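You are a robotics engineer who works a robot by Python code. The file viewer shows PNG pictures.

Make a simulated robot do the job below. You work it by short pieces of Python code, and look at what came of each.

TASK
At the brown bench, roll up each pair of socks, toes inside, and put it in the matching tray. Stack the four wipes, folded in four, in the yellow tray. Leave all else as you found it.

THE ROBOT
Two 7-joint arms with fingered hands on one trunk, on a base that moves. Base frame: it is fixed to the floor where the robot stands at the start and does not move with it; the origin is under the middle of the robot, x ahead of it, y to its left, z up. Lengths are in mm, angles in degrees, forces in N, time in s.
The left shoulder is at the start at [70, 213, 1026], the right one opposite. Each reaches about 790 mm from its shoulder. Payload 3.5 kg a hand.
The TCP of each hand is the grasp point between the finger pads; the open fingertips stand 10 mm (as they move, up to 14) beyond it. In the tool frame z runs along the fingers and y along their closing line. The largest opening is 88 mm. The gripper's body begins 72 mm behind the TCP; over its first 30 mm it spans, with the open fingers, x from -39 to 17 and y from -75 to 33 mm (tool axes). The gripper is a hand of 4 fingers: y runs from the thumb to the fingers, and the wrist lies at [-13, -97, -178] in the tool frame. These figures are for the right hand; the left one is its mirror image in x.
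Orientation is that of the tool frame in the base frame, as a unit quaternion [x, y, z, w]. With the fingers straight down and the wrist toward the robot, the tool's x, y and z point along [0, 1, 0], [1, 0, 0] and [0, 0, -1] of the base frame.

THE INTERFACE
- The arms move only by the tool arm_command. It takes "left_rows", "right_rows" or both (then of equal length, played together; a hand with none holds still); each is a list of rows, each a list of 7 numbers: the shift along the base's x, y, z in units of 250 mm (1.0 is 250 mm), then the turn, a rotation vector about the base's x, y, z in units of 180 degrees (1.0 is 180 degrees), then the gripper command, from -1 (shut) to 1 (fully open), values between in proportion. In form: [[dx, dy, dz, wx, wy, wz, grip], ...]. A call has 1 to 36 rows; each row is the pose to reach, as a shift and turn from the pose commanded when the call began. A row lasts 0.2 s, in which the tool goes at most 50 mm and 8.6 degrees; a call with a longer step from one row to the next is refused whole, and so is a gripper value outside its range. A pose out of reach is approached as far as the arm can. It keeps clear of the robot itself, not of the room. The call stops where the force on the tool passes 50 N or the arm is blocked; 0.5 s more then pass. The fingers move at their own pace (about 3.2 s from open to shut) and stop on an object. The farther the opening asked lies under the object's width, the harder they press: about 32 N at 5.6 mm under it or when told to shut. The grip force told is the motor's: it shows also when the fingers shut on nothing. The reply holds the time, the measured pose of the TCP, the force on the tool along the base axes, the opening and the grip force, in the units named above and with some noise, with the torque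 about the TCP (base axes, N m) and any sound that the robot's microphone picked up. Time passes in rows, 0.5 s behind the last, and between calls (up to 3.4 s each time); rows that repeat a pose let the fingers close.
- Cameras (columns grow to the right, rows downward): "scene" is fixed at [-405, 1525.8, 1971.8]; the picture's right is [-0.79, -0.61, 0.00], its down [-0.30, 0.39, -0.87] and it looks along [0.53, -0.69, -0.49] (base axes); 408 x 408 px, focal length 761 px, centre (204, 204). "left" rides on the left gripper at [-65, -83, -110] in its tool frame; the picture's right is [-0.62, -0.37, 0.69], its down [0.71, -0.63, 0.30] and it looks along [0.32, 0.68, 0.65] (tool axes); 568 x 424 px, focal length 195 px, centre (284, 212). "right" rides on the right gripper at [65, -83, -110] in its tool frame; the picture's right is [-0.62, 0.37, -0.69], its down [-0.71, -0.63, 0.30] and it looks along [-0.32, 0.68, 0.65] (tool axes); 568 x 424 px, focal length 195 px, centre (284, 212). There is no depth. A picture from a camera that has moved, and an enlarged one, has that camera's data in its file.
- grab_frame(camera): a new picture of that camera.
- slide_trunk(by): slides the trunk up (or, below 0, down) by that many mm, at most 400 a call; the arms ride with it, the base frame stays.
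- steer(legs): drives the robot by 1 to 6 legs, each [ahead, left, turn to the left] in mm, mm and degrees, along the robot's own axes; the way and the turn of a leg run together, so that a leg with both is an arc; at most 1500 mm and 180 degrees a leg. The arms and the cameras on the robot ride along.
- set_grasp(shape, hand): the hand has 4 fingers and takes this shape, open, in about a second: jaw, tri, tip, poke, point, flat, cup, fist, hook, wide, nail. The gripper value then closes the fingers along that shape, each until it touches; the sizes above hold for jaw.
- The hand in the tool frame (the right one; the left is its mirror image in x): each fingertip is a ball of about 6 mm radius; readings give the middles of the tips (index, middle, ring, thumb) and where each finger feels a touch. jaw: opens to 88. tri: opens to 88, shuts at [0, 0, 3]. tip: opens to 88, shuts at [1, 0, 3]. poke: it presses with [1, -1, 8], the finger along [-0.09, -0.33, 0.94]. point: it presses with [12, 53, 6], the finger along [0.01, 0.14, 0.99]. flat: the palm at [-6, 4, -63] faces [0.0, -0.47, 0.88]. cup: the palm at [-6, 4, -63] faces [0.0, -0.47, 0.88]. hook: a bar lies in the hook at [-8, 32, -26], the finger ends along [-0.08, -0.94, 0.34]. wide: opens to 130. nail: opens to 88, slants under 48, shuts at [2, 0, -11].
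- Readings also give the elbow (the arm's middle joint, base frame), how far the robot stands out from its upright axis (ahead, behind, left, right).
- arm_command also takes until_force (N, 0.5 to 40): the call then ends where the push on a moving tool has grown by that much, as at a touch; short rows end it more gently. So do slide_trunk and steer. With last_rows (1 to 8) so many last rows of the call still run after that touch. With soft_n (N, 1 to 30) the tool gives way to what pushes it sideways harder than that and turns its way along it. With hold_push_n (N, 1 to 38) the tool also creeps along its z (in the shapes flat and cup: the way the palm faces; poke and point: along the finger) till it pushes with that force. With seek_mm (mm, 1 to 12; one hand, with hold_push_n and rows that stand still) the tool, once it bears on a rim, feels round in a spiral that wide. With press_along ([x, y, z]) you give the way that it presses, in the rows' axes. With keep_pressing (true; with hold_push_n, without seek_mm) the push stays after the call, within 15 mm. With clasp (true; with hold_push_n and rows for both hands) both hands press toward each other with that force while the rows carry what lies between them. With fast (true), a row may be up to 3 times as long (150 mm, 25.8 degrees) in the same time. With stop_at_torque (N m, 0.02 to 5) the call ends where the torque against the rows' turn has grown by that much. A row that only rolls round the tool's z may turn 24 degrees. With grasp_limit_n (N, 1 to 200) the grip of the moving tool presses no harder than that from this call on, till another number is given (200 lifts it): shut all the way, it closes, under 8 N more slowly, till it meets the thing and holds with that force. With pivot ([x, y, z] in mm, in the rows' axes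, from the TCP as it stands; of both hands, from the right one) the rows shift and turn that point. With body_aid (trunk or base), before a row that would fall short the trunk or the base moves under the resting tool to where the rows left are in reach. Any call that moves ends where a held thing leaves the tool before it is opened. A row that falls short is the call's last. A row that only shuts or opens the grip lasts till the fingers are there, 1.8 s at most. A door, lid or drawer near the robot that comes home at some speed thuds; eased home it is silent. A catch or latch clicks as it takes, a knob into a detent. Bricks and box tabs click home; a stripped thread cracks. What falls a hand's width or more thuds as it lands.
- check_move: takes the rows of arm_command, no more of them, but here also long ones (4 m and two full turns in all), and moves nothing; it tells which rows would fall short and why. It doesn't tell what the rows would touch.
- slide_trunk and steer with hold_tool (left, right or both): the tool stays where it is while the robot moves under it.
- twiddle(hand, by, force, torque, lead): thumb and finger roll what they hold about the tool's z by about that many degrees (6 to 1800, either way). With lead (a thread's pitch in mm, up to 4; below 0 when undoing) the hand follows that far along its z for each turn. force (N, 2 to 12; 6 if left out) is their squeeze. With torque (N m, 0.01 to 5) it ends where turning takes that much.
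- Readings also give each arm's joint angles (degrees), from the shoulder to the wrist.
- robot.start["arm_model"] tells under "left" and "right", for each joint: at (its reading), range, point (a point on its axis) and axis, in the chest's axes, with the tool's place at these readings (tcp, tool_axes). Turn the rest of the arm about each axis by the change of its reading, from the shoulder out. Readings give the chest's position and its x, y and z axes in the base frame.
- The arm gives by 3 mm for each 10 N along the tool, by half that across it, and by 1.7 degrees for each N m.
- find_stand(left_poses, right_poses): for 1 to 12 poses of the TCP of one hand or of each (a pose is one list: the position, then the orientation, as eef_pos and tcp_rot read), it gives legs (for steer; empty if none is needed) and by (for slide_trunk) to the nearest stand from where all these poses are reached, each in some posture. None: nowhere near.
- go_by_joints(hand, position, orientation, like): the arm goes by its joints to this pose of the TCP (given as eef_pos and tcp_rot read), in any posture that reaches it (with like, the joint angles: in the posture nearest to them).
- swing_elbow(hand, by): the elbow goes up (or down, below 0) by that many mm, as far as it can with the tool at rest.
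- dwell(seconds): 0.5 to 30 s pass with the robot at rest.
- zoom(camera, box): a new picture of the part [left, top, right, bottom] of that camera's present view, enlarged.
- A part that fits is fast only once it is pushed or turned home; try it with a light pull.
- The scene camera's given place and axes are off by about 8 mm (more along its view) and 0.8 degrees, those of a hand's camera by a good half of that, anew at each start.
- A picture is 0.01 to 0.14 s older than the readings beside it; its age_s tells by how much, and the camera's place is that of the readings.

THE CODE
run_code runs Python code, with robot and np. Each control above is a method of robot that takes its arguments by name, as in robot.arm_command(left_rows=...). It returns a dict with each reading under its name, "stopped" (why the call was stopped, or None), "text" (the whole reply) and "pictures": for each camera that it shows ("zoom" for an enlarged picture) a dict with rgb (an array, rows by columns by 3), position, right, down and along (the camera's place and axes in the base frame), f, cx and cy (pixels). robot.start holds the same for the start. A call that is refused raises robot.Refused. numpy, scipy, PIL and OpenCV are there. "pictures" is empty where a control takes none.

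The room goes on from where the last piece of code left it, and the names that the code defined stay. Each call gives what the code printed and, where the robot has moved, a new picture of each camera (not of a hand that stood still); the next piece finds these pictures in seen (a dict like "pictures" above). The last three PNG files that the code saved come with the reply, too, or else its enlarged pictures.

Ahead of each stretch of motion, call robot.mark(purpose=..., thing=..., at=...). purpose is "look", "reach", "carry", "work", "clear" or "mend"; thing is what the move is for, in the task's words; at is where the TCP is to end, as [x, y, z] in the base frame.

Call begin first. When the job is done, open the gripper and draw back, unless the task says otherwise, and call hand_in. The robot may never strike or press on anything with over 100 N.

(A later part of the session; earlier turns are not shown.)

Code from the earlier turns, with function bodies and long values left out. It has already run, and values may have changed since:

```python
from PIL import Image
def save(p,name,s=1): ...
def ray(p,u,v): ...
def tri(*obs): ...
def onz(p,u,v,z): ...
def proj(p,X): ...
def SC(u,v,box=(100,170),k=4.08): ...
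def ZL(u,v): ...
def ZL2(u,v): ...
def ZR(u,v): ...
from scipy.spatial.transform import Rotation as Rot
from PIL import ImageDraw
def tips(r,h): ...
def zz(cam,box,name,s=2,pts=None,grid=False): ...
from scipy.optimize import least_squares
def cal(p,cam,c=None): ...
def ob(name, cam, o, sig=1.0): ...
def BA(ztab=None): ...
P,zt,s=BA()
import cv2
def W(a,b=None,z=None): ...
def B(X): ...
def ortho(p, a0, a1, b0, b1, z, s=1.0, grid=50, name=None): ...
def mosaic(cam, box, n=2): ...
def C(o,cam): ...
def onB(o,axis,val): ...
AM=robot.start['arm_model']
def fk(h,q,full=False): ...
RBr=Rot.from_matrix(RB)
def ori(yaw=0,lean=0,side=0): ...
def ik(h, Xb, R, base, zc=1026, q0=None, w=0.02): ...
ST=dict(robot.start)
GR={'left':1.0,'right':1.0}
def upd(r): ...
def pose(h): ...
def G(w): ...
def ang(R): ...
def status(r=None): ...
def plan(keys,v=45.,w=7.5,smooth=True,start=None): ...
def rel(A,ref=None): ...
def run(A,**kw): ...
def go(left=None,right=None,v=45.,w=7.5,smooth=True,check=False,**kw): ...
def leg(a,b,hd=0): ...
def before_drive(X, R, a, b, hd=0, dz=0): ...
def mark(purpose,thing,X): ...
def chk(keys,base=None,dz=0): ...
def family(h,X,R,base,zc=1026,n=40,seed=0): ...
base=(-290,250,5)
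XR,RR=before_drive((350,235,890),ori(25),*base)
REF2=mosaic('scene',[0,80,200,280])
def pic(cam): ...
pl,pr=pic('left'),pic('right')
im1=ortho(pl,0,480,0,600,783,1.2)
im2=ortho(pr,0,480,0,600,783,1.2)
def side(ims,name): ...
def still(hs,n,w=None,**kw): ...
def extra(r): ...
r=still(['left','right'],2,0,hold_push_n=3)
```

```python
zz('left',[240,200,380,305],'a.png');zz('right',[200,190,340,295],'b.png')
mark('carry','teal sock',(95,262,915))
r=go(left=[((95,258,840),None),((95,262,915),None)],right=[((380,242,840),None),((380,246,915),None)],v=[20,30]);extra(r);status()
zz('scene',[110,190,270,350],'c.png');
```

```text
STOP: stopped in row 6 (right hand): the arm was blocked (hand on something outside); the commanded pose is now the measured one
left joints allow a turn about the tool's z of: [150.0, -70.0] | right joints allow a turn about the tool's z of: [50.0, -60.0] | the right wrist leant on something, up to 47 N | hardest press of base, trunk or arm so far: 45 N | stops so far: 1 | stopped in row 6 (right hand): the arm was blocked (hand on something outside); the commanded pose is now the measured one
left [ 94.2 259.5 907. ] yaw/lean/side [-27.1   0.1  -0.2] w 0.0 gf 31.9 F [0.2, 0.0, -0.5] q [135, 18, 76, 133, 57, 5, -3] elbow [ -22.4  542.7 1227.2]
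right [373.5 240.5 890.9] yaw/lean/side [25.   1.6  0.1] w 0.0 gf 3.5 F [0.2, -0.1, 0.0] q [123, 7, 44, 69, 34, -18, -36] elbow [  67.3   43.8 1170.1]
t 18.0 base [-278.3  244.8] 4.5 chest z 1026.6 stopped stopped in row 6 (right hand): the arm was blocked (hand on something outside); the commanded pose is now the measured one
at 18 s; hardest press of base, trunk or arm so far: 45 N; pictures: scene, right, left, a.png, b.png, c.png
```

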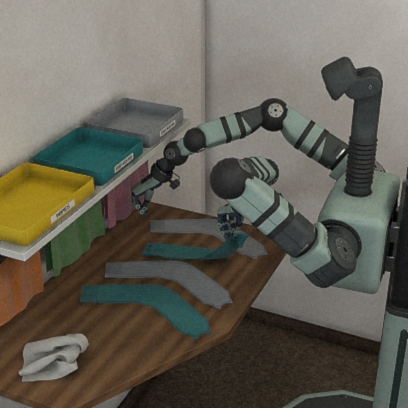

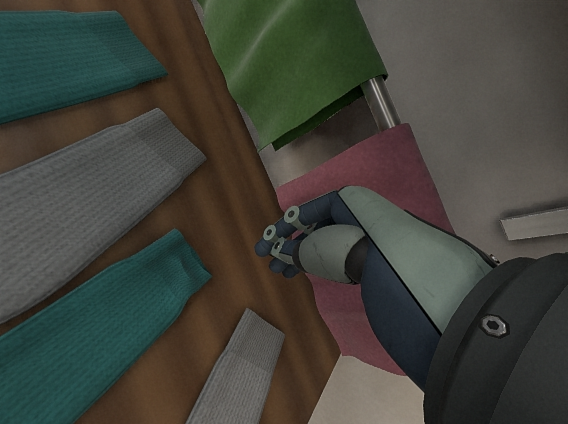

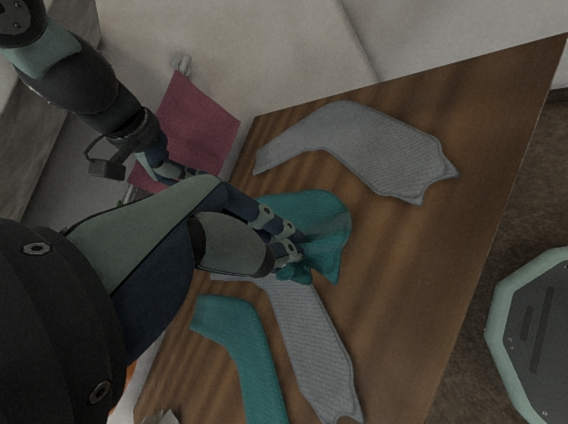

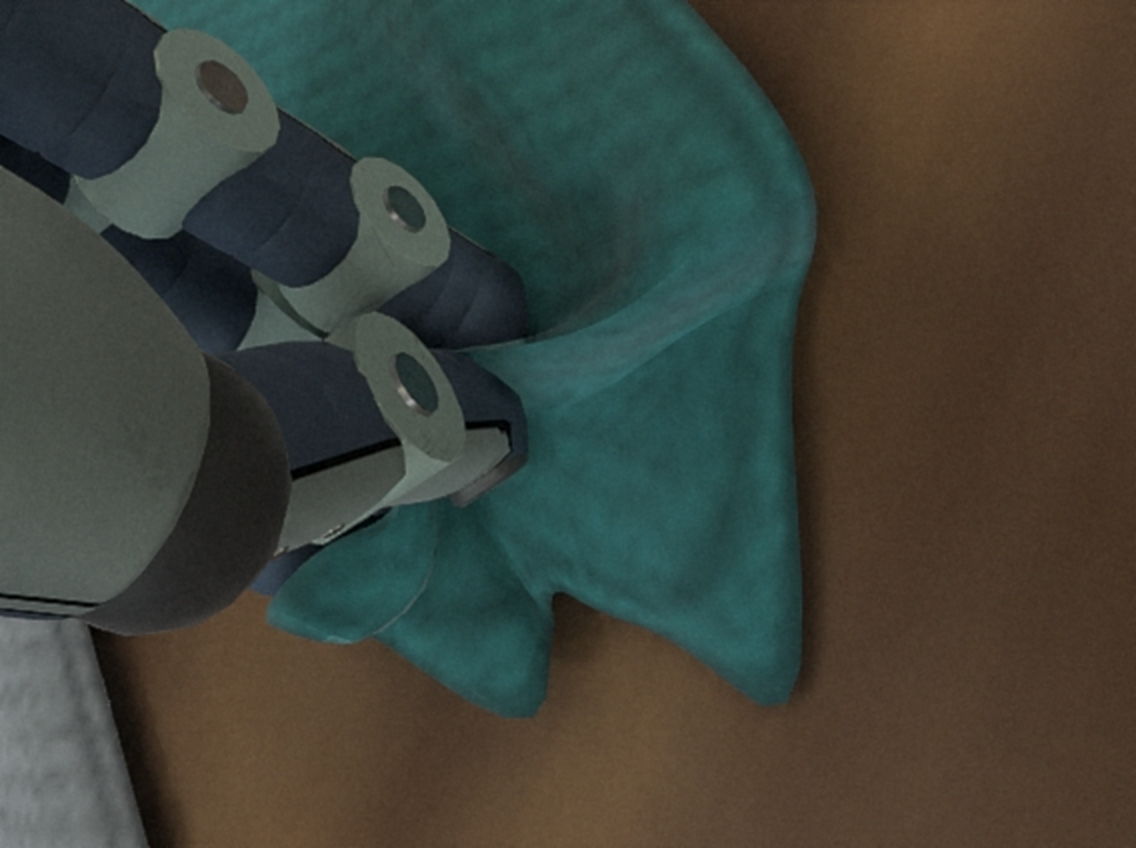

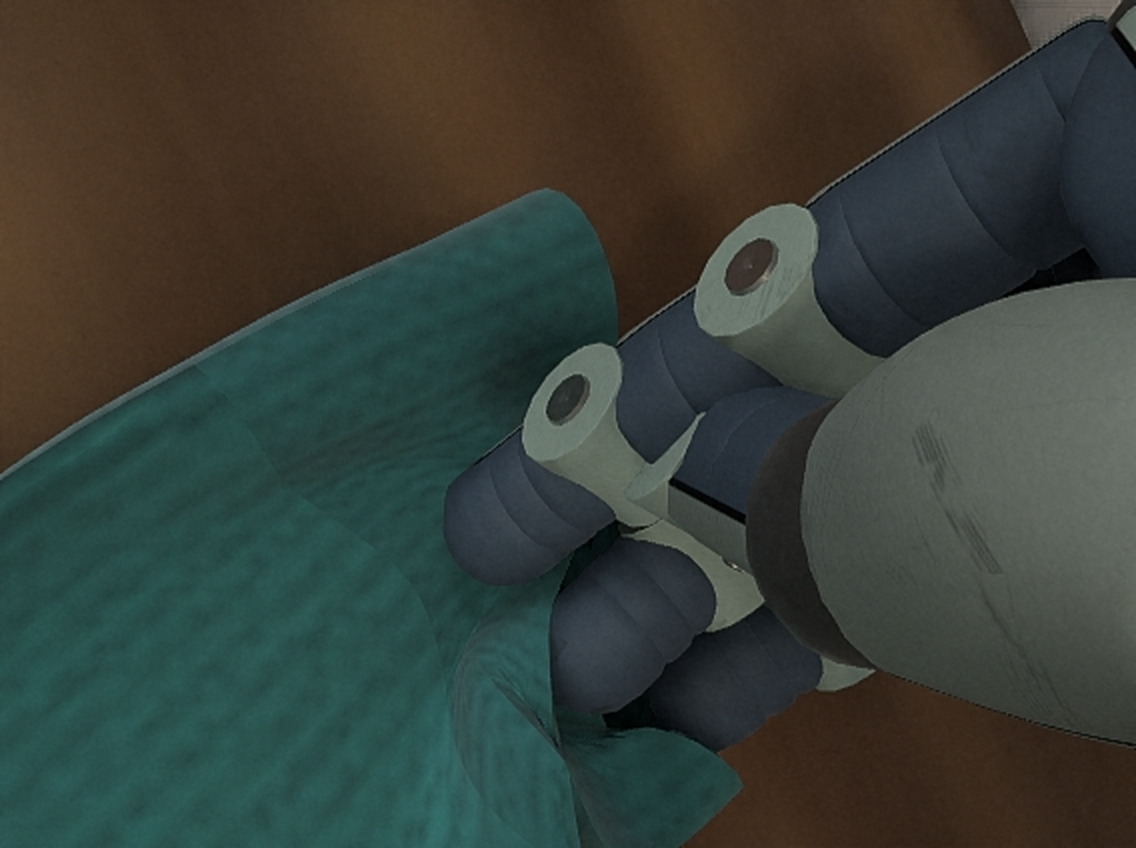

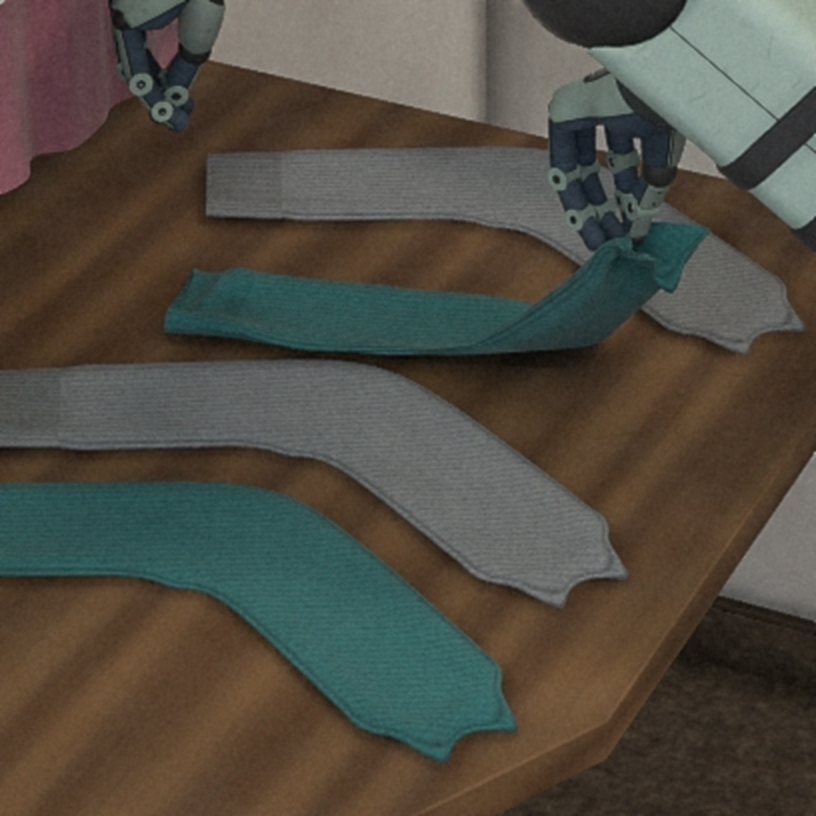

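```python
now=mosaic('scene',[0,80,200,280])
d=np.abs(cv2.GaussianBlur(now['rgb'].astype(float),(0,0),1)-cv2.GaussianBlur(REF2['rgb'].astype(float),(0,0),1)).sum(2)
side([Image.fromarray(now['rgb']),Image.fromarray(np.clip(d*3,0,255).astype('uint8'))],'a.png')
def boxd(p,lo,hi):
    return np.linalg.norm(np.maximum(np.maximum(np.array(lo)-p,p-np.array(hi)),0))
OBST={'shelf':((317,56,1100),(530,835,1119)),'trays':((323,73,1119),(530,820,1163)),'wall':((530,-2000,0),(600,3000,3000)),'rail':((457,10,974),(475,900,992)),
      'brk1':((440,160,1015),(530,182,1100)),'brk2':((440,705,1015),(530,735,1100))}
def tabled(p):
    # bench top with the cut corner
    out=max(0,-p[0],-p[1],p[1]-895,(p[1]-498)*0.457-p[0]*0.889)
    return np.hypot(out,max(0,p[2]-782,755-p[2]))
def spheres(h,p,R):
    m=1 if h=='right' else -1
    L=[('j6',(-13*m,-97,-178),50),('j6b',(-13*m,-80,-156),46),('cam',(65*m,-83,-110),22),('palm',(-10*m,-25,-95),32),('knuckle',(-10*m,15,-65),27)]
    ax=np.array([0,.6,.8])
    for t in np.radians(np.arange(0,360,45)): L.append(('ring',np.array([-13*m,-64,-134])+32*(np.cos(t)*np.array([1,0,0])+np.sin(t)*np.array([0,.8,-.6])),16))
    return [(n,B(p+R.apply(c)),r) for n,c,r in L]
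def clear(A,arm=True,step=2,skip=()):
    x=ST['robot x, y, heading'];b=B([x[0],x[1],0]);bs=(b[0],b[1],x[2]-13.3);out={}
    for h,L in A.items():
        q=ST[h+'_joint angles'];best={}
        for i,(p,R,g) in enumerate(L):
            S=spheres(h,p,R)
            if arm and (i%step==step-1 or i==len(L)-1):
                q,e,pts=ik(h,B(p),R,bs,ST['chest position'][2],q)
                S+=[('j5',pts[4],50),('fore',(pts[4]*2+pts[3])/3,45),('fore',(pts[4]+pts[3]*2)/3,45),('elbow',pts[3],55)]
                if e>3: best['IKerr']=max(best.get('IKerr',(0,)),(e,i))
            for n,c,r in S:
                for o,(lo,hi) in OBST.items():
                    if o in skip: continue
                    dd=round(float(boxd(c,lo,hi)-r))
                    if dd<40 and dd<best.get(o,(99,))[0]: best[o]=(dd,n,i)
                dd=round(float(tabled(c)-r))
                if dd<30 and dd<best.get('table',(99,))[0]: best['table']=(dd,n,i)
        out[h]=best
    return out
print('now',clear({'right':[pose('right')+(0,)]}))
side([ortho(pic('right'),200,480,120,450,783,2),ortho(mosaic('scene',[110,190,270,350]),0,480,120,450,783,1.6)],'b.png')
```

```text
now {'right': {'shelf': (-14, 'j6', 0), 'trays': (5, 'j6', 0)}}
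at 19 s; hardest press of base, trunk or arm so far: 45 N; pictures: a.png, b.png
```

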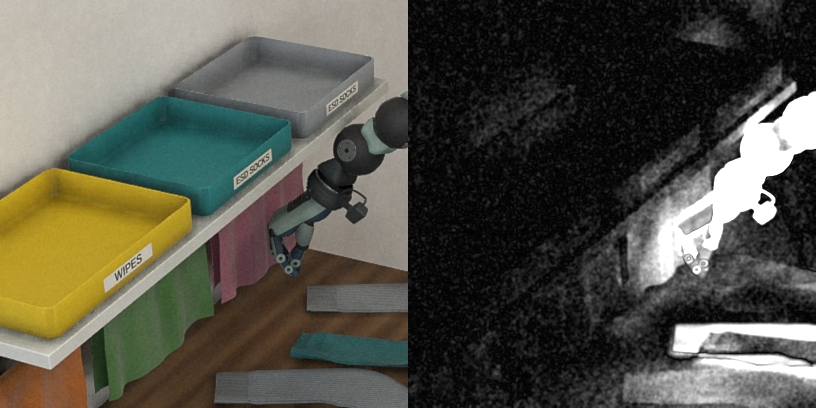

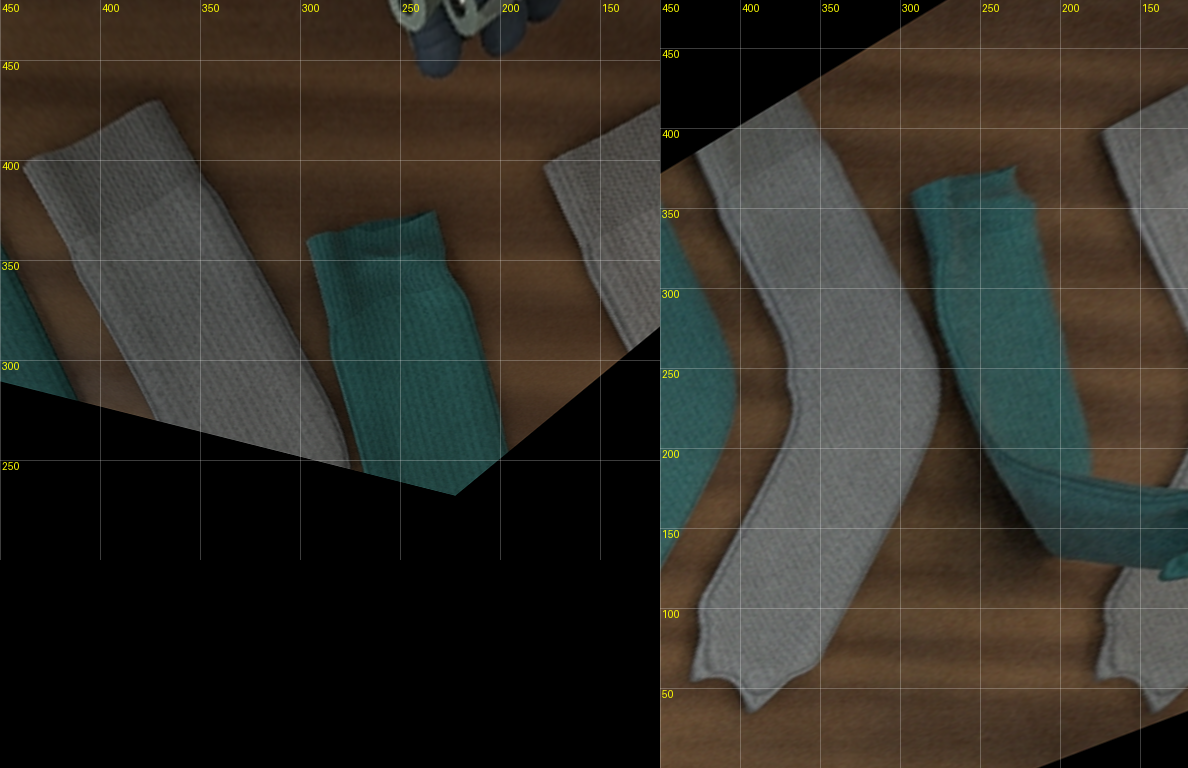

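```python
mark('mend','teal sock',(335,257,792))
r=go(right=[((340,252,845),ori(14),30),((335,257,798),ori(12),30)],v=[25,22]);extra(r)
r=still(['right'],4,hold_push_n=3);extra(r);status()
r=still(['right'],2,0,hold_push_n=3,grasp_limit_n=8);extra(r);status()
print(ST['left_fingertips'],ST['right_fingertips'])
zz('right',[200,190,340,295],'b.png');
```

```text
right joints allow a turn about the tool's z of: [50.0, -90.0] | the right wrist leant on something, up to 9 N | hardest press of base, trunk or arm so far: 45 N | stops so far: 1
left_mean force: [0.35, -0.2, -0.14] | right_mean force: [-0.03, 0.08, 0.14] | right joints allow a turn about the tool's z of: [50.0, -90.0] | hardest press of base, trunk or arm so far: 45 N | stops so far: 1
left [ 95.1 261.3 906.1] yaw/lean/side [-27.1   0.2  -0.3] w 0.0 gf 31.7 F [0.2, -0.2, -0.1] q [135, 18, 76, 132, 57, 5, -3] elbow [ -22.2  542.8 1226.1]
right [335.8 259.5 794. ] yaw/lean/side [12.1 -0.  -0.3] w 31.0 gf 0.0 F [0.1, 0.1, 0.2] q [116, 3, 44, 81, 39, 3, -16] elbow [  80.9   62.2 1140.1]
t 21.1 base [-278.3  244.8] 4.5 chest z 1026.5 stopped None
left_mean force: [0.35, -0.16, -0.14] | right_mean force: [-0.3, 0.15, 3.38] | right joints allow a turn about the tool's z of: [50.0, -100.0] | hardest press of base, trunk or arm so far: 45 N | stops so far: 1
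left [ 94.9 261.3 906.1] yaw/lean/side [-27.1   0.2  -0.3] w 0.0 gf 32.5 F [0.4, -0.2, -0.1] q [135, 18, 76, 132, 57, 5, -3] elbow [ -22.1  543.8 1226.1]
right [336.  259.3 791.6] yaw/lean/side [12.1 -0.1 -0.4] w 0.0 gf 8.2 F [-0.4, 0.2, 3.4] q [116, 3, 44, 81, 38, 4, -16] elbow [  81.1   63.1 1138.1]
t 23.5 base [-278.3  244.9] 4.5 chest z 1026.2 stopped None
[[-6.1, 3.6, 3.4], [10.3, -2.0, 1.6], [22.4, -2.3, 1.2], [0.1, -4.4, 1.7]] [[4.1, 2.6, 2.8], [-10.2, 0.8, 3.7], [-22.8, -1.7, 0.9], [-1.0, -3.7, 2.8]]
at 24 s; hardest press of base, trunk or arm so far: 45 N; pictures: scene, right, b.png
```

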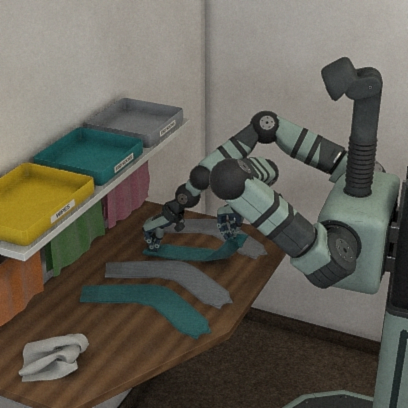

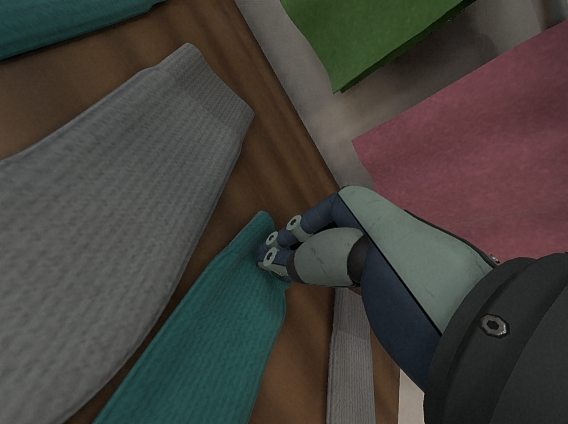

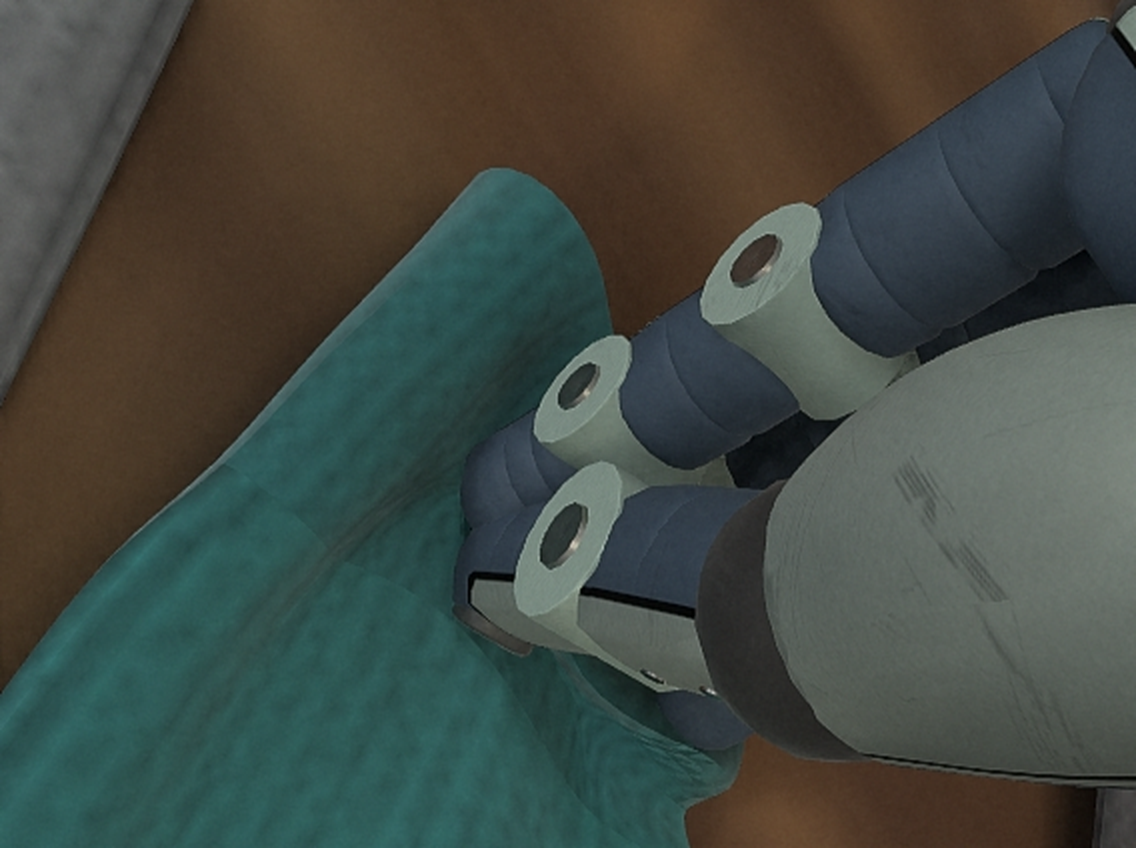

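```python
mark('carry','teal sock',(345,250,900))
keys=dict(left=[((88,261,906),None),((70,261,906),None)],right=[((337,256,830),ori(14)),((345,250,900),ori(20,-5))])
print(clear(plan(keys,v=[18,30])))
r=go(**keys,v=[18,30],grasp_limit_n=8);extra(r);status()
print(ST['left_fingertips'],ST['right_fingertips'])
zz('scene',[110,190,270,350],'c.png');
```

```text
{'left': {}, 'right': {'shelf': (29, 'j6', 4)}}
left joints allow a turn about the tool's z of: [140.0, -70.0] | right joints allow a turn about the tool's z of: [60.0, -90.0] | hardest press of base, trunk or arm so far: 45 N | stops so far: 1
left [ 70.  260.9 906.6] yaw/lean/side [-27.1   0.2  -0.3] w 0.0 gf 8.4 F [0.6, -0.2, -0.3] q [138, 17, 78, 137, 58, 5, 3] elbow [ -30.5  538.7 1237. ]
right [344.1 249.3 898.9] yaw/lean/side [19.7 -5.   0.1] w 0.0 gf 8.0 F [-0.2, 0.5, 0.1] q [129, 10, 45, 86, 35, -3, -24] elbow [  50.7   26.2 1195. ]
t 25.0 base [-278.3  244.9] 4.5 chest z 1026.2 stopped None
[[-3.8, 3.8, 4.2], [8.3, -0.5, 3.1], [22.4, -2.3, 1.2], [-1.2, -6.8, 3.1]] [[4.1, 2.6, 2.8], [-8.8, 0.6, 3.7], [-22.8, -1.7, 0.9], [-0.6, -2.7, 2.5]]
at 25 s; hardest press of base, trunk or arm so far: 45 N; pictures: scene, right, left, c.png
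```

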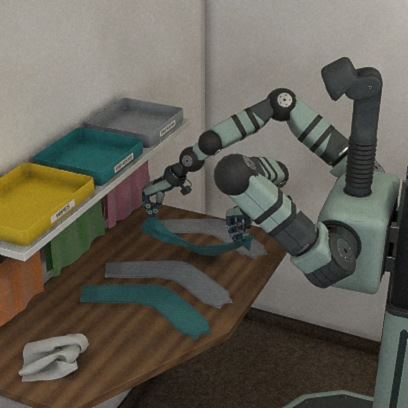

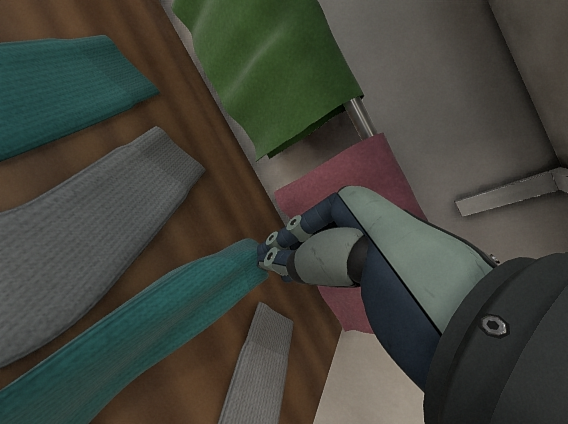

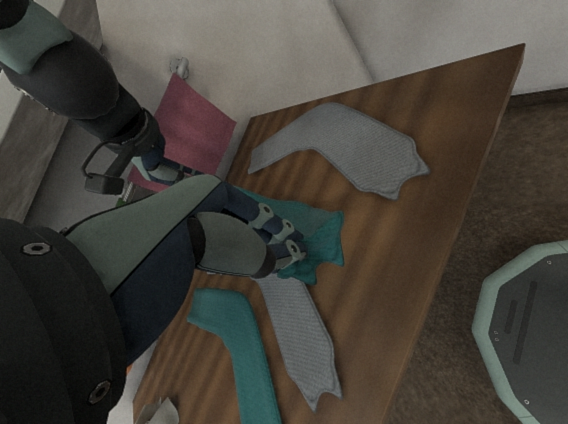

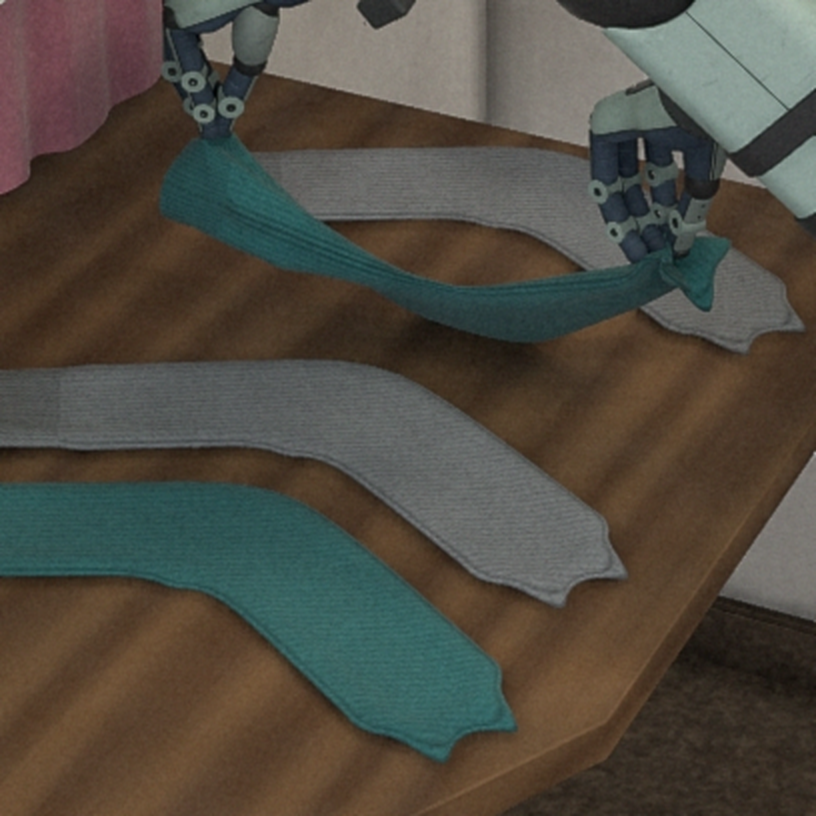

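```python
print(onB((mosaic('scene',[110,190,270,350]),260,171),1,230))
mark('carry','teal sock',(358,440,920))
keys=dict(left=[((74,261,928),None)],right=[((358,248,922),ori(22,-14))])
print(clear(plan(keys,v=20)))
r=go(**keys,v=20)
r=upd(robot.steer(legs=[leg(-280,440,4.5)]));extra(r);status()
pz=cal(zz('scene',[60,190,240,370],'c.png'),'scene')
```

```text
[169.1 230.  791.2]
{'left': {}, 'right': {'shelf': (29, 'ring', 1)}}
hardest press of base, trunk or arm so far: 45 N | stops so far: 1
left [ 71.4 457.3 927.8] yaw/lean/side [-26.9   0.2  -0.3] w 0.0 gf 7.8 F [0.1, 0.0, 0.0] q [140, 19, 79, 135, 58, 0, 1] elbow [ -44.2  741.  1244. ]
right [356.6 445.6 921.8] yaw/lean/side [ 22.3 -14.   -0. ] w 0.0 gf 8.4 F [0.0, 0.7, 0.4] q [130, 14, 45, 90, 29, 6, -27] elbow [  44.8  201.3 1200.1]
t 28.5 base [-278.4  439. ] 4.8 chest z 1026.3 stopped None
at 29 s; hardest press of base, trunk or arm so far: 45 N; pictures: scene, right, left, c.png
```

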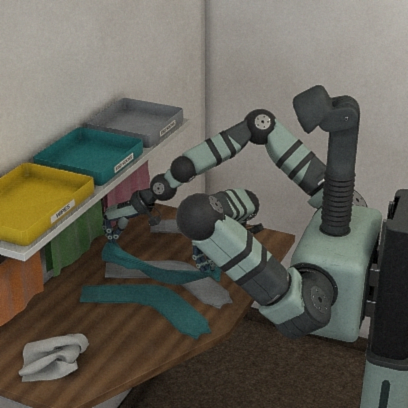

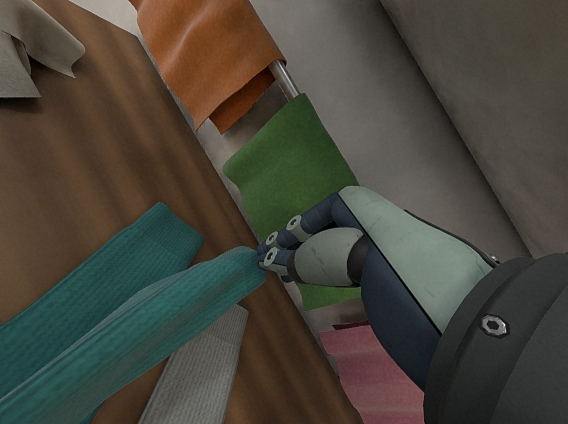

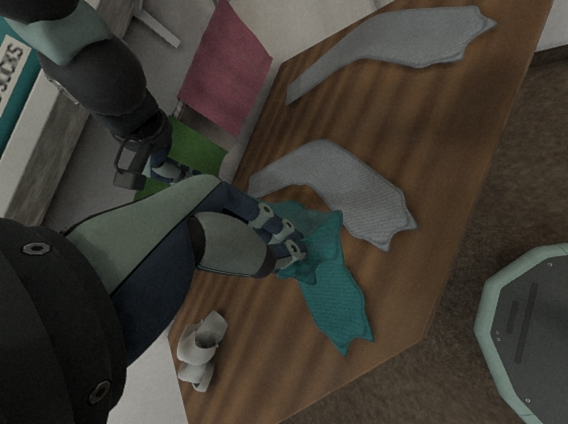

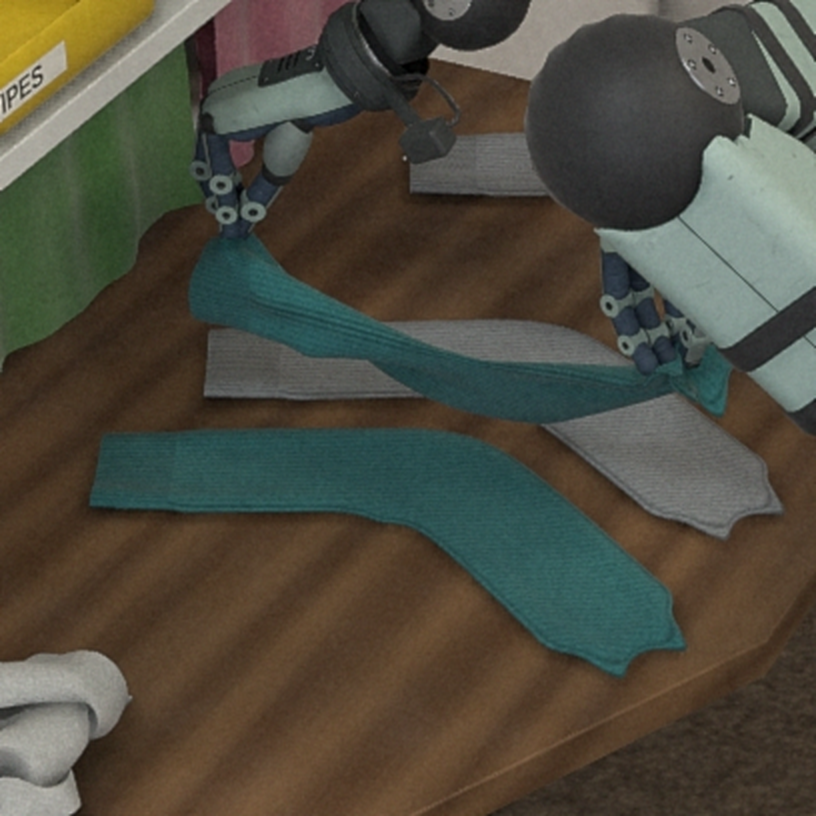

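```python
print(onB((pz,265,210),0,215),onB((pz,265,210),0,195))
keys=dict(left=[((88,460,880),None),((94,495,840),None),((96,521,800),None)],right=[((368,448,878),ori(24,-6)),((374,482,840),ori(25,0)),((377,508,800),ori(25,0))])
print(clear(plan(keys,v=18)));A=go(**keys,v=18,check=True)
```

```text
[215.  359.3 772.5] [195.  397.4 803. ]
{'left': {}, 'right': {'shelf': (24, 'j6', 2)}}
9 rows: every row is in reach
left fingertips at the last pose, as now bent (base frame): [[570.0, 361.0, 796.0], [570.0, 375.0, 797.0], [572.0, 389.0, 799.0], [562.0, 366.0, 797.0]]
right fingertips at the last pose, as now bent (base frame): [[844.0, 423.0, 797.0], [852.0, 412.0, 796.0], [858.0, 400.0, 800.0], [843.0, 416.0, 797.0]]
at 29 s; hardest press of base, trunk or arm so far: 45 N; pictures: scene
```

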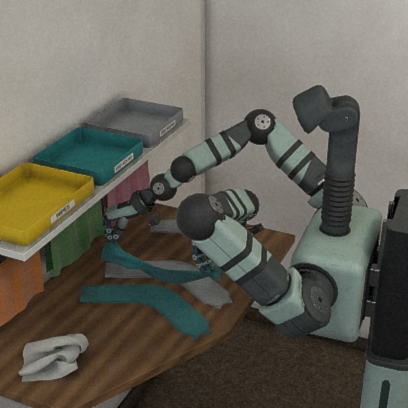

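```python
mark('carry','teal sock',(377,508,800))
keys=dict(left=[((88,450,885),None),((94,492,843),None),((96,521,800),None)],right=[((368,438,882),ori(24,-6)),((374,480,843),ori(25,0)),((377,508,800),ori(25,0))])
r=go(**keys,v=18);extra(r);status()
pz=cal(zz('scene',[60,220,240,400],'c.png'),'scene');ortho(pz,0,480,300,650,786,1.6,name='b.png');
```

```text
left joints allow a turn about the tool's z of: [170.0, -140.0] | right joints allow a turn about the tool's z of: [30.0, -50.0] | hardest press of base, trunk or arm so far: 45 N | stops so far: 1
left [ 96.4 520.2 800.3] yaw/lean/side [-27.1   0.2  -0.1] w 0.0 gf 8.7 F [0.2, -0.1, 0.5] q [121, 27, 61, 139, 50, 28, -16] elbow [   5.6  786.9 1155.1]
right [376.7 508.1 800.1] yaw/lean/side [25.1 -0.2  0.2] w 0.0 gf 8.0 F [-0.2, 0.4, 0.3] q [110, -5, 41, 59, 29, -12, -30] elbow [  83.3  298.9 1108. ]
t 32.2 base [-278.3  439.2] 4.7 chest z 1026.2 stopped None
at 32 s; hardest press of base, trunk or arm so far: 45 N; pictures: scene, right, left, c.png, b.png
```

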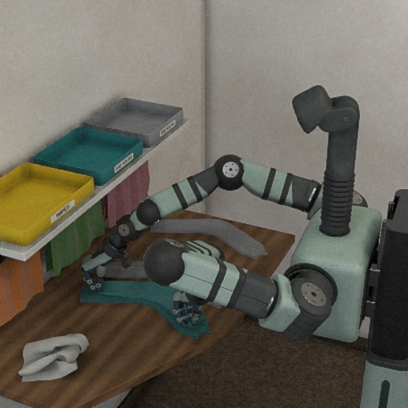

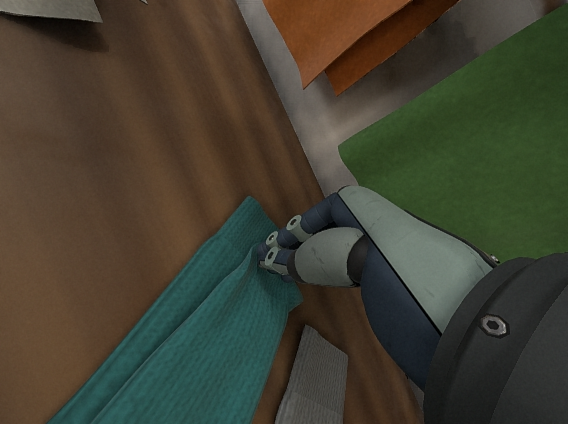

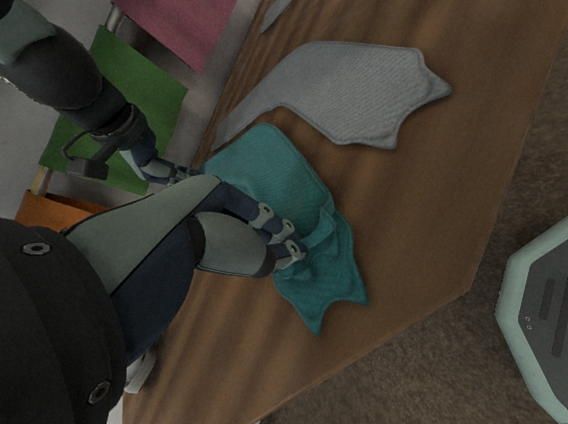

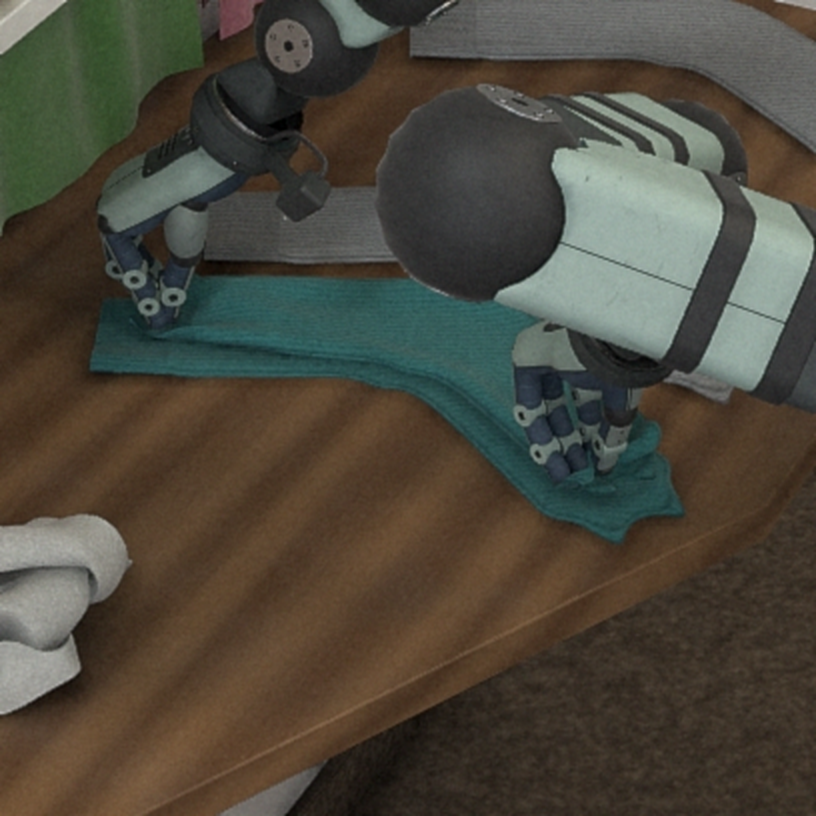

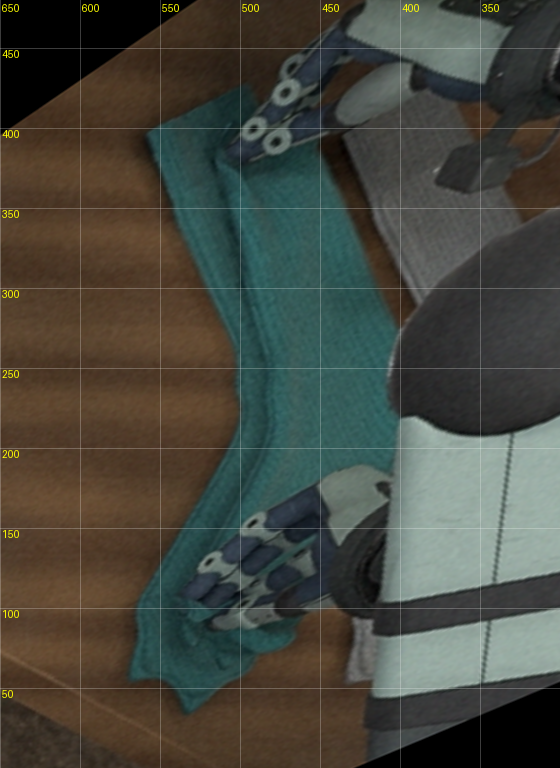

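```python
mark('carry','teal sock',(380,528,800))
r=go(left=[((92,527,806),None),((89,534,799),None)],right=[((379,518,806),None),((380,529,799),None)],v=12)
mark('clear','teal sock',(300,380,900))
r=still(['left','right'],1,30)
keys=dict(left=[((86,535,825),None,36),((60,540,860),ori(-27,-10),44),((45,545,865),ori(-27,-15),44)],right=[((376,527,825),None,36),((320,430,880),ori(20,-5),40),((220,250,900),ori(10,0),40)])
print(clear(plan(keys,v=[25,45,45])))
r=go(**keys,v=[25,45,45]);extra(r);status()
pz=cal(zz('scene',[60,220,240,400],'c.png'),'scene');side([ortho(pz,0,480,350,650,786,1.6),ortho(pic('left'),0,480,350,650,786,1.6),ortho(pic('right'),0,480,350,650,786,1.6)],'b.png');
```

```text
{'left': {'IKerr': (65.1, 8)}, 'right': {'shelf': (39, 'j6', 1)}}
left hand out of reach, approached as far as the arm can: row 2 (row 2: joint 4 at its end (1 is at the shoulder); short by 14.0 mm and 2.0 degrees) | left joints allow a turn about the tool's z of: [170.0, 0.0] | right joints allow a turn about the tool's z of: [40.0, -60.0] | hardest press of base, trunk or arm so far: 45 N | stops so far: 1
left [ 84.1 535.4 828.8] yaw/lean/side [-26.9  -1.2  -0.3] w 37.4 gf 0.1 F [0.2, -0.2, -0.2] q [122, 34, 68, 144, 57, 25, -14] elbow [ -13.2  816.  1155.2]
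right [361.3 504.3 849.1] yaw/lean/side [23.2 -2.   0.1] w 34.9 gf 0.1 F [-0.1, 0.5, 0.2] q [119, -2, 44, 69, 32, -9, -26] elbow [  71.4  283.2 1149.8]
t 36.5 base [-278.3  439.2] 4.7 chest z 1026.7 stopped None
at 36 s; hardest press of base, trunk or arm so far: 45 N; pictures: scene, right, left, c.png, b.png
```

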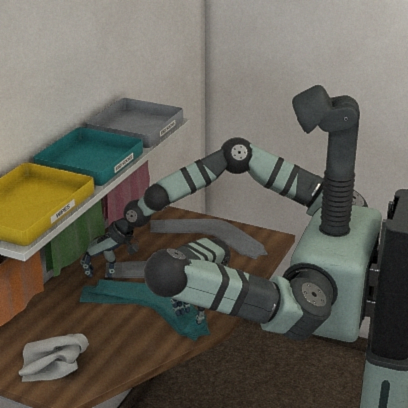

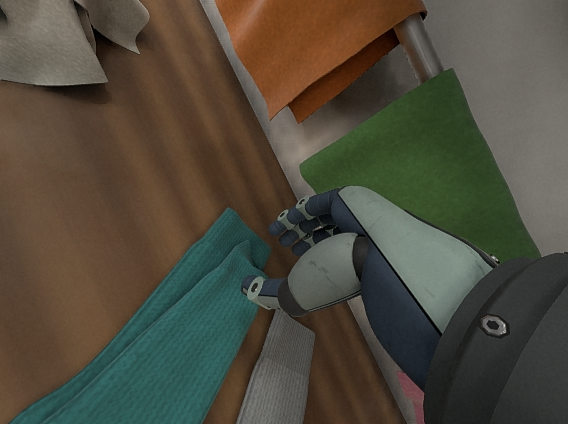

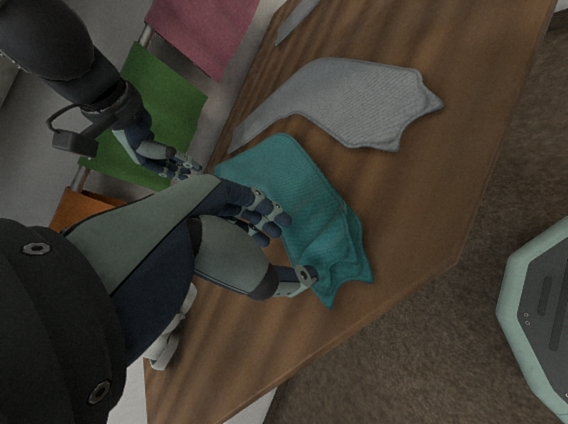

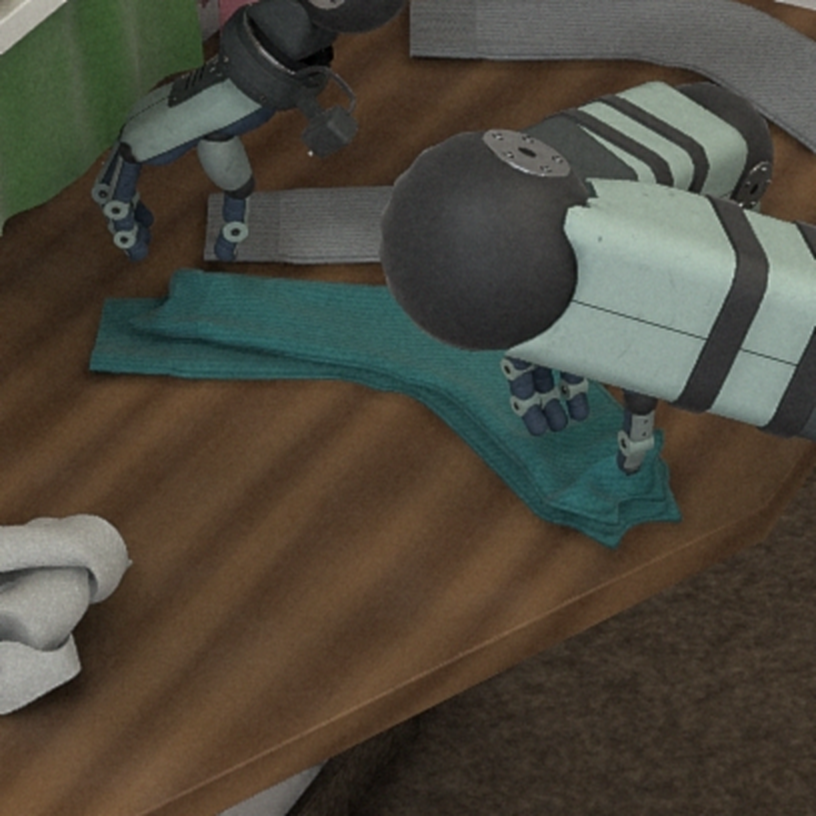

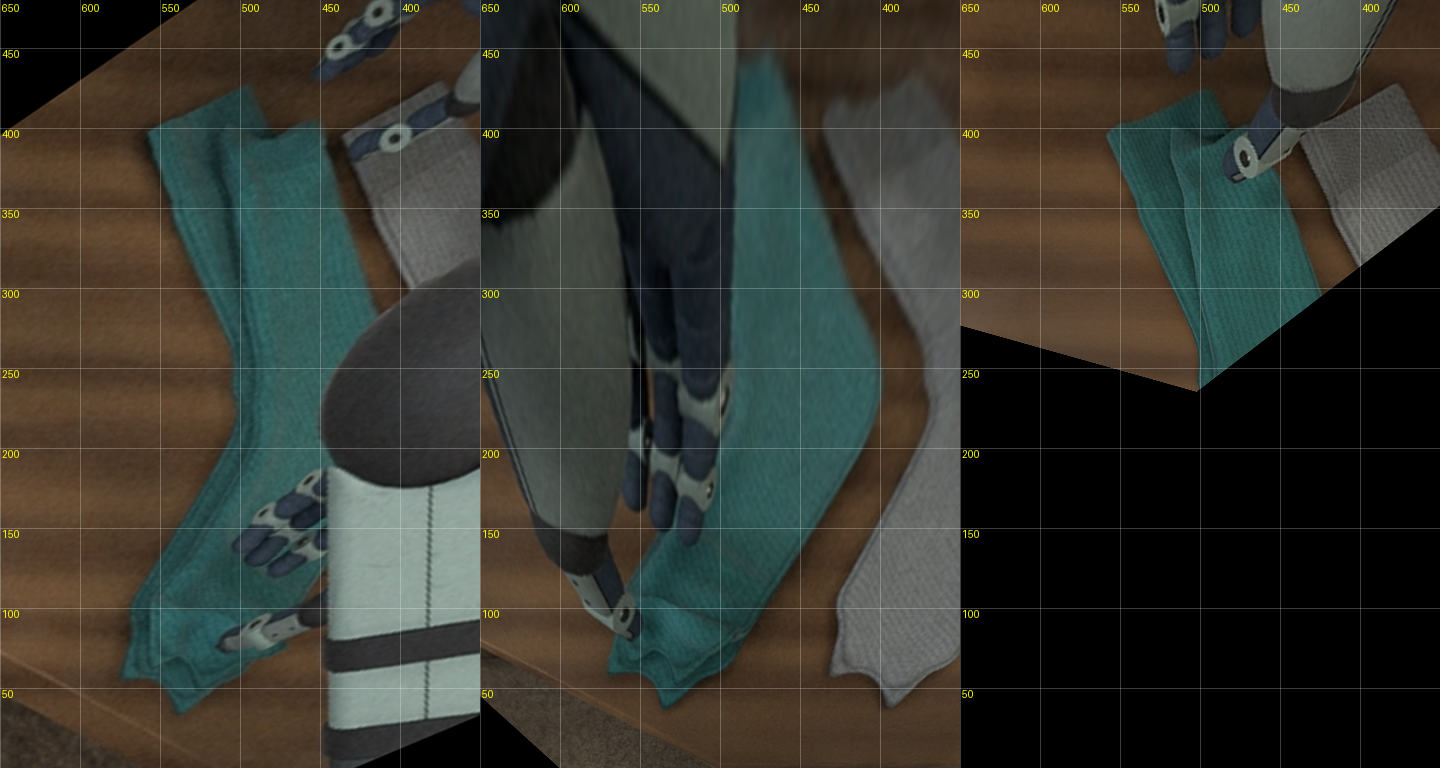

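```python
def ikm(h,X,R,base,zc,q0):
    # IK that keeps off joint limits
    Rc=RBr*Rot.from_euler('z',base[2],degrees=True);pc=W(base[0],base[1],zc)+Rc.apply([3,0,0])
    pt=Rc.inv().apply(W(X)-pc);Rt=Rc.inv()*R;rg=np.array(AM[h]['range']);q0=np.clip(q0,rg[:,0]+.2,rg[:,1]-.2)
    def f(q):
        p,Rm=fk(h,q);m=np.minimum(q-rg[:,0],rg[:,1]-q)
        return np.r_[p-pt,np.degrees((Rot.from_matrix(Rm)*Rt.inv()).as_rotvec())*3,0.01*(q-q0),0.06*np.maximum(25-m,0)]
    s=least_squares(f,q0,bounds=(rg[:,0],rg[:,1]),max_nfev=40)
    q=s.x;return q,np.linalg.norm(s.fun[:6]),np.minimum(q-rg[:,0],rg[:,1]-q).min()
stroke=[((65,540,792),ori(-27,0)),((65,540,795),ori(-27,-35)),((100,520,815),ori(-27,15)),((120,510,810),ori(-27,60)),((130,505,800),ori(-15,-35)),((170,490,815),ori(0,60)),((150,490,800),ori(15,-35)),((190,490,815),ori(15,60))]
import itertools,time
t0=time.time()
for h,bs in (('left',(380,460,540)),('right',(620,720))):
  for a,b,zc in itertools.product((-370,-420),bs,(1026,1110)):
    q=np.array([120,25,55,120,45,20,0.]);ms=[];es=[]
    for X,R in stroke:
        q,e,m=ikm(h,X,R,(a,b,0),zc,q);ms.append(round(m));es.append(e)
    print(h,a,b,zc,ms,round(max(es),1))
print(time.time()-t0)
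```

```text
left -370 380 1026 [12, 4, 31, 9, 14, 15, 0, 12] 1.0
left -370 380 1110 [18, 17, 33, 9, 0, 10, 17, 10] 8.3
left -370 460 1026 [15, 4, 0, 0, 16, 0, 8, 0] 94.4
left -370 460 1110 [20, 18, 35, 1, 19, 7, 0, 9] 168.5
left -370 540 1026 [22, 10, 29, 0, 0, 1, 0, 4] 183.2
left -370 540 1110 [27, 11, 25, 0, 0, 1, 0, 4] 182.9
left -420 380 1026 [23, 14, 44, 10, 24, 9, 7, 9] 34.2
left -420 380 1110 [29, 26, 46, 10, 35, 9, 7, 9] 40.3
left -420 460 1026 [26, 14, 36, 3, 0, 9, 0, 9] 170.3
left -420 460 1110 [31, 26, 36, 4, 23, 9, 0, 9] 141.6
left -420 540 1026 [33, 19, 21, 0, 0, 2, 0, 5] 157.3
left -420 540 1110 [33, 19, 21, 0, 0, 2, 0, 5] 155.3
right -370 620 1026 [18, 0, 26, 30, 0, 17, 18, 10] 38.1
right -370 620 1110 [15, 0, 30, 29, 0, 13, 5, 9] 49.6
right -370 720 1026 [12, 0, 28, 36, 1, 24, 20, 10] 22.9
right -370 720 1110 [19, 0, 30, 36, 22, 21, 29, 9] 33.2
right -420 620 1026 [21, 0, 28, 22, 4, 9, 0, 9] 152.5
right -420 620 1110 [19, 0, 29, 21, 3, 9, 0, 9] 126.7
right -420 720 1026 [24, 0, 35, 31, 17, 9, 31, 9] 36.9
right -420 720 1110 [25, 0, 34, 31, 33, 9, 28, 9] 42.8
11.440297603607178
at 36 s; hardest press of base, trunk or arm so far: 45 N; pictures: none, as the robot has not moved
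```

```python
mark('reach','teal socks',(70,540,815))
r=upd(robot.steer(legs=[leg(-375,390,0)],hold_tool='left'));extra(r)
r=upd(robot.slide_trunk(by=70,hold_tool='left'));extra(r);status()
keys=dict(left=[((68,543,822),ori(-27,0),40)],right=[((185,325,835),ori(50,-20),20)])
print(clear(plan(keys)));A=go(**keys,check=True)
```

```text
hardest press of base, trunk or arm so far: 45 N | stops so far: 1
hardest press of base, trunk or arm so far: 45 N | stops so far: 1
left [ 81.4 534.2 828.2] yaw/lean/side [-27.3  -1.2  -0.5] w 37.4 gf 0.0 F [0.2, -0.2, -0.3] q [106, 52, 62, 126, 42, 26, -53] elbow [-107.3  817.8 1138.9]
right [266.8 401.5 918.4] yaw/lean/side [18.4 -1.9  0. ] w 34.9 gf 0.1 F [-0.1, 0.5, 0.0] q [119, -2, 43, 69, 32, -9, -26] elbow [ -40.4  206.  1219.9]
t 41.4 base [-376.2  390. ] -0.1 chest z 1096.8 stopped None
{'left': {}, 'right': {}}
5 rows: every row is in reach
left fingertips at the last pose, as now bent (base frame): [[560.0, 371.0, 819.0], [565.0, 386.0, 820.0], [568.0, 398.0, 822.0], [512.0, 388.0, 820.0]]
right fingertips at the last pose, as now bent (base frame): [[706.0, 220.0, 840.0], [719.0, 214.0, 841.0], [731.0, 207.0, 844.0], [690.0, 176.0, 824.0]]
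at 41 s; hardest press of base, trunk or arm so far: 45 N; pictures: scene, right
```

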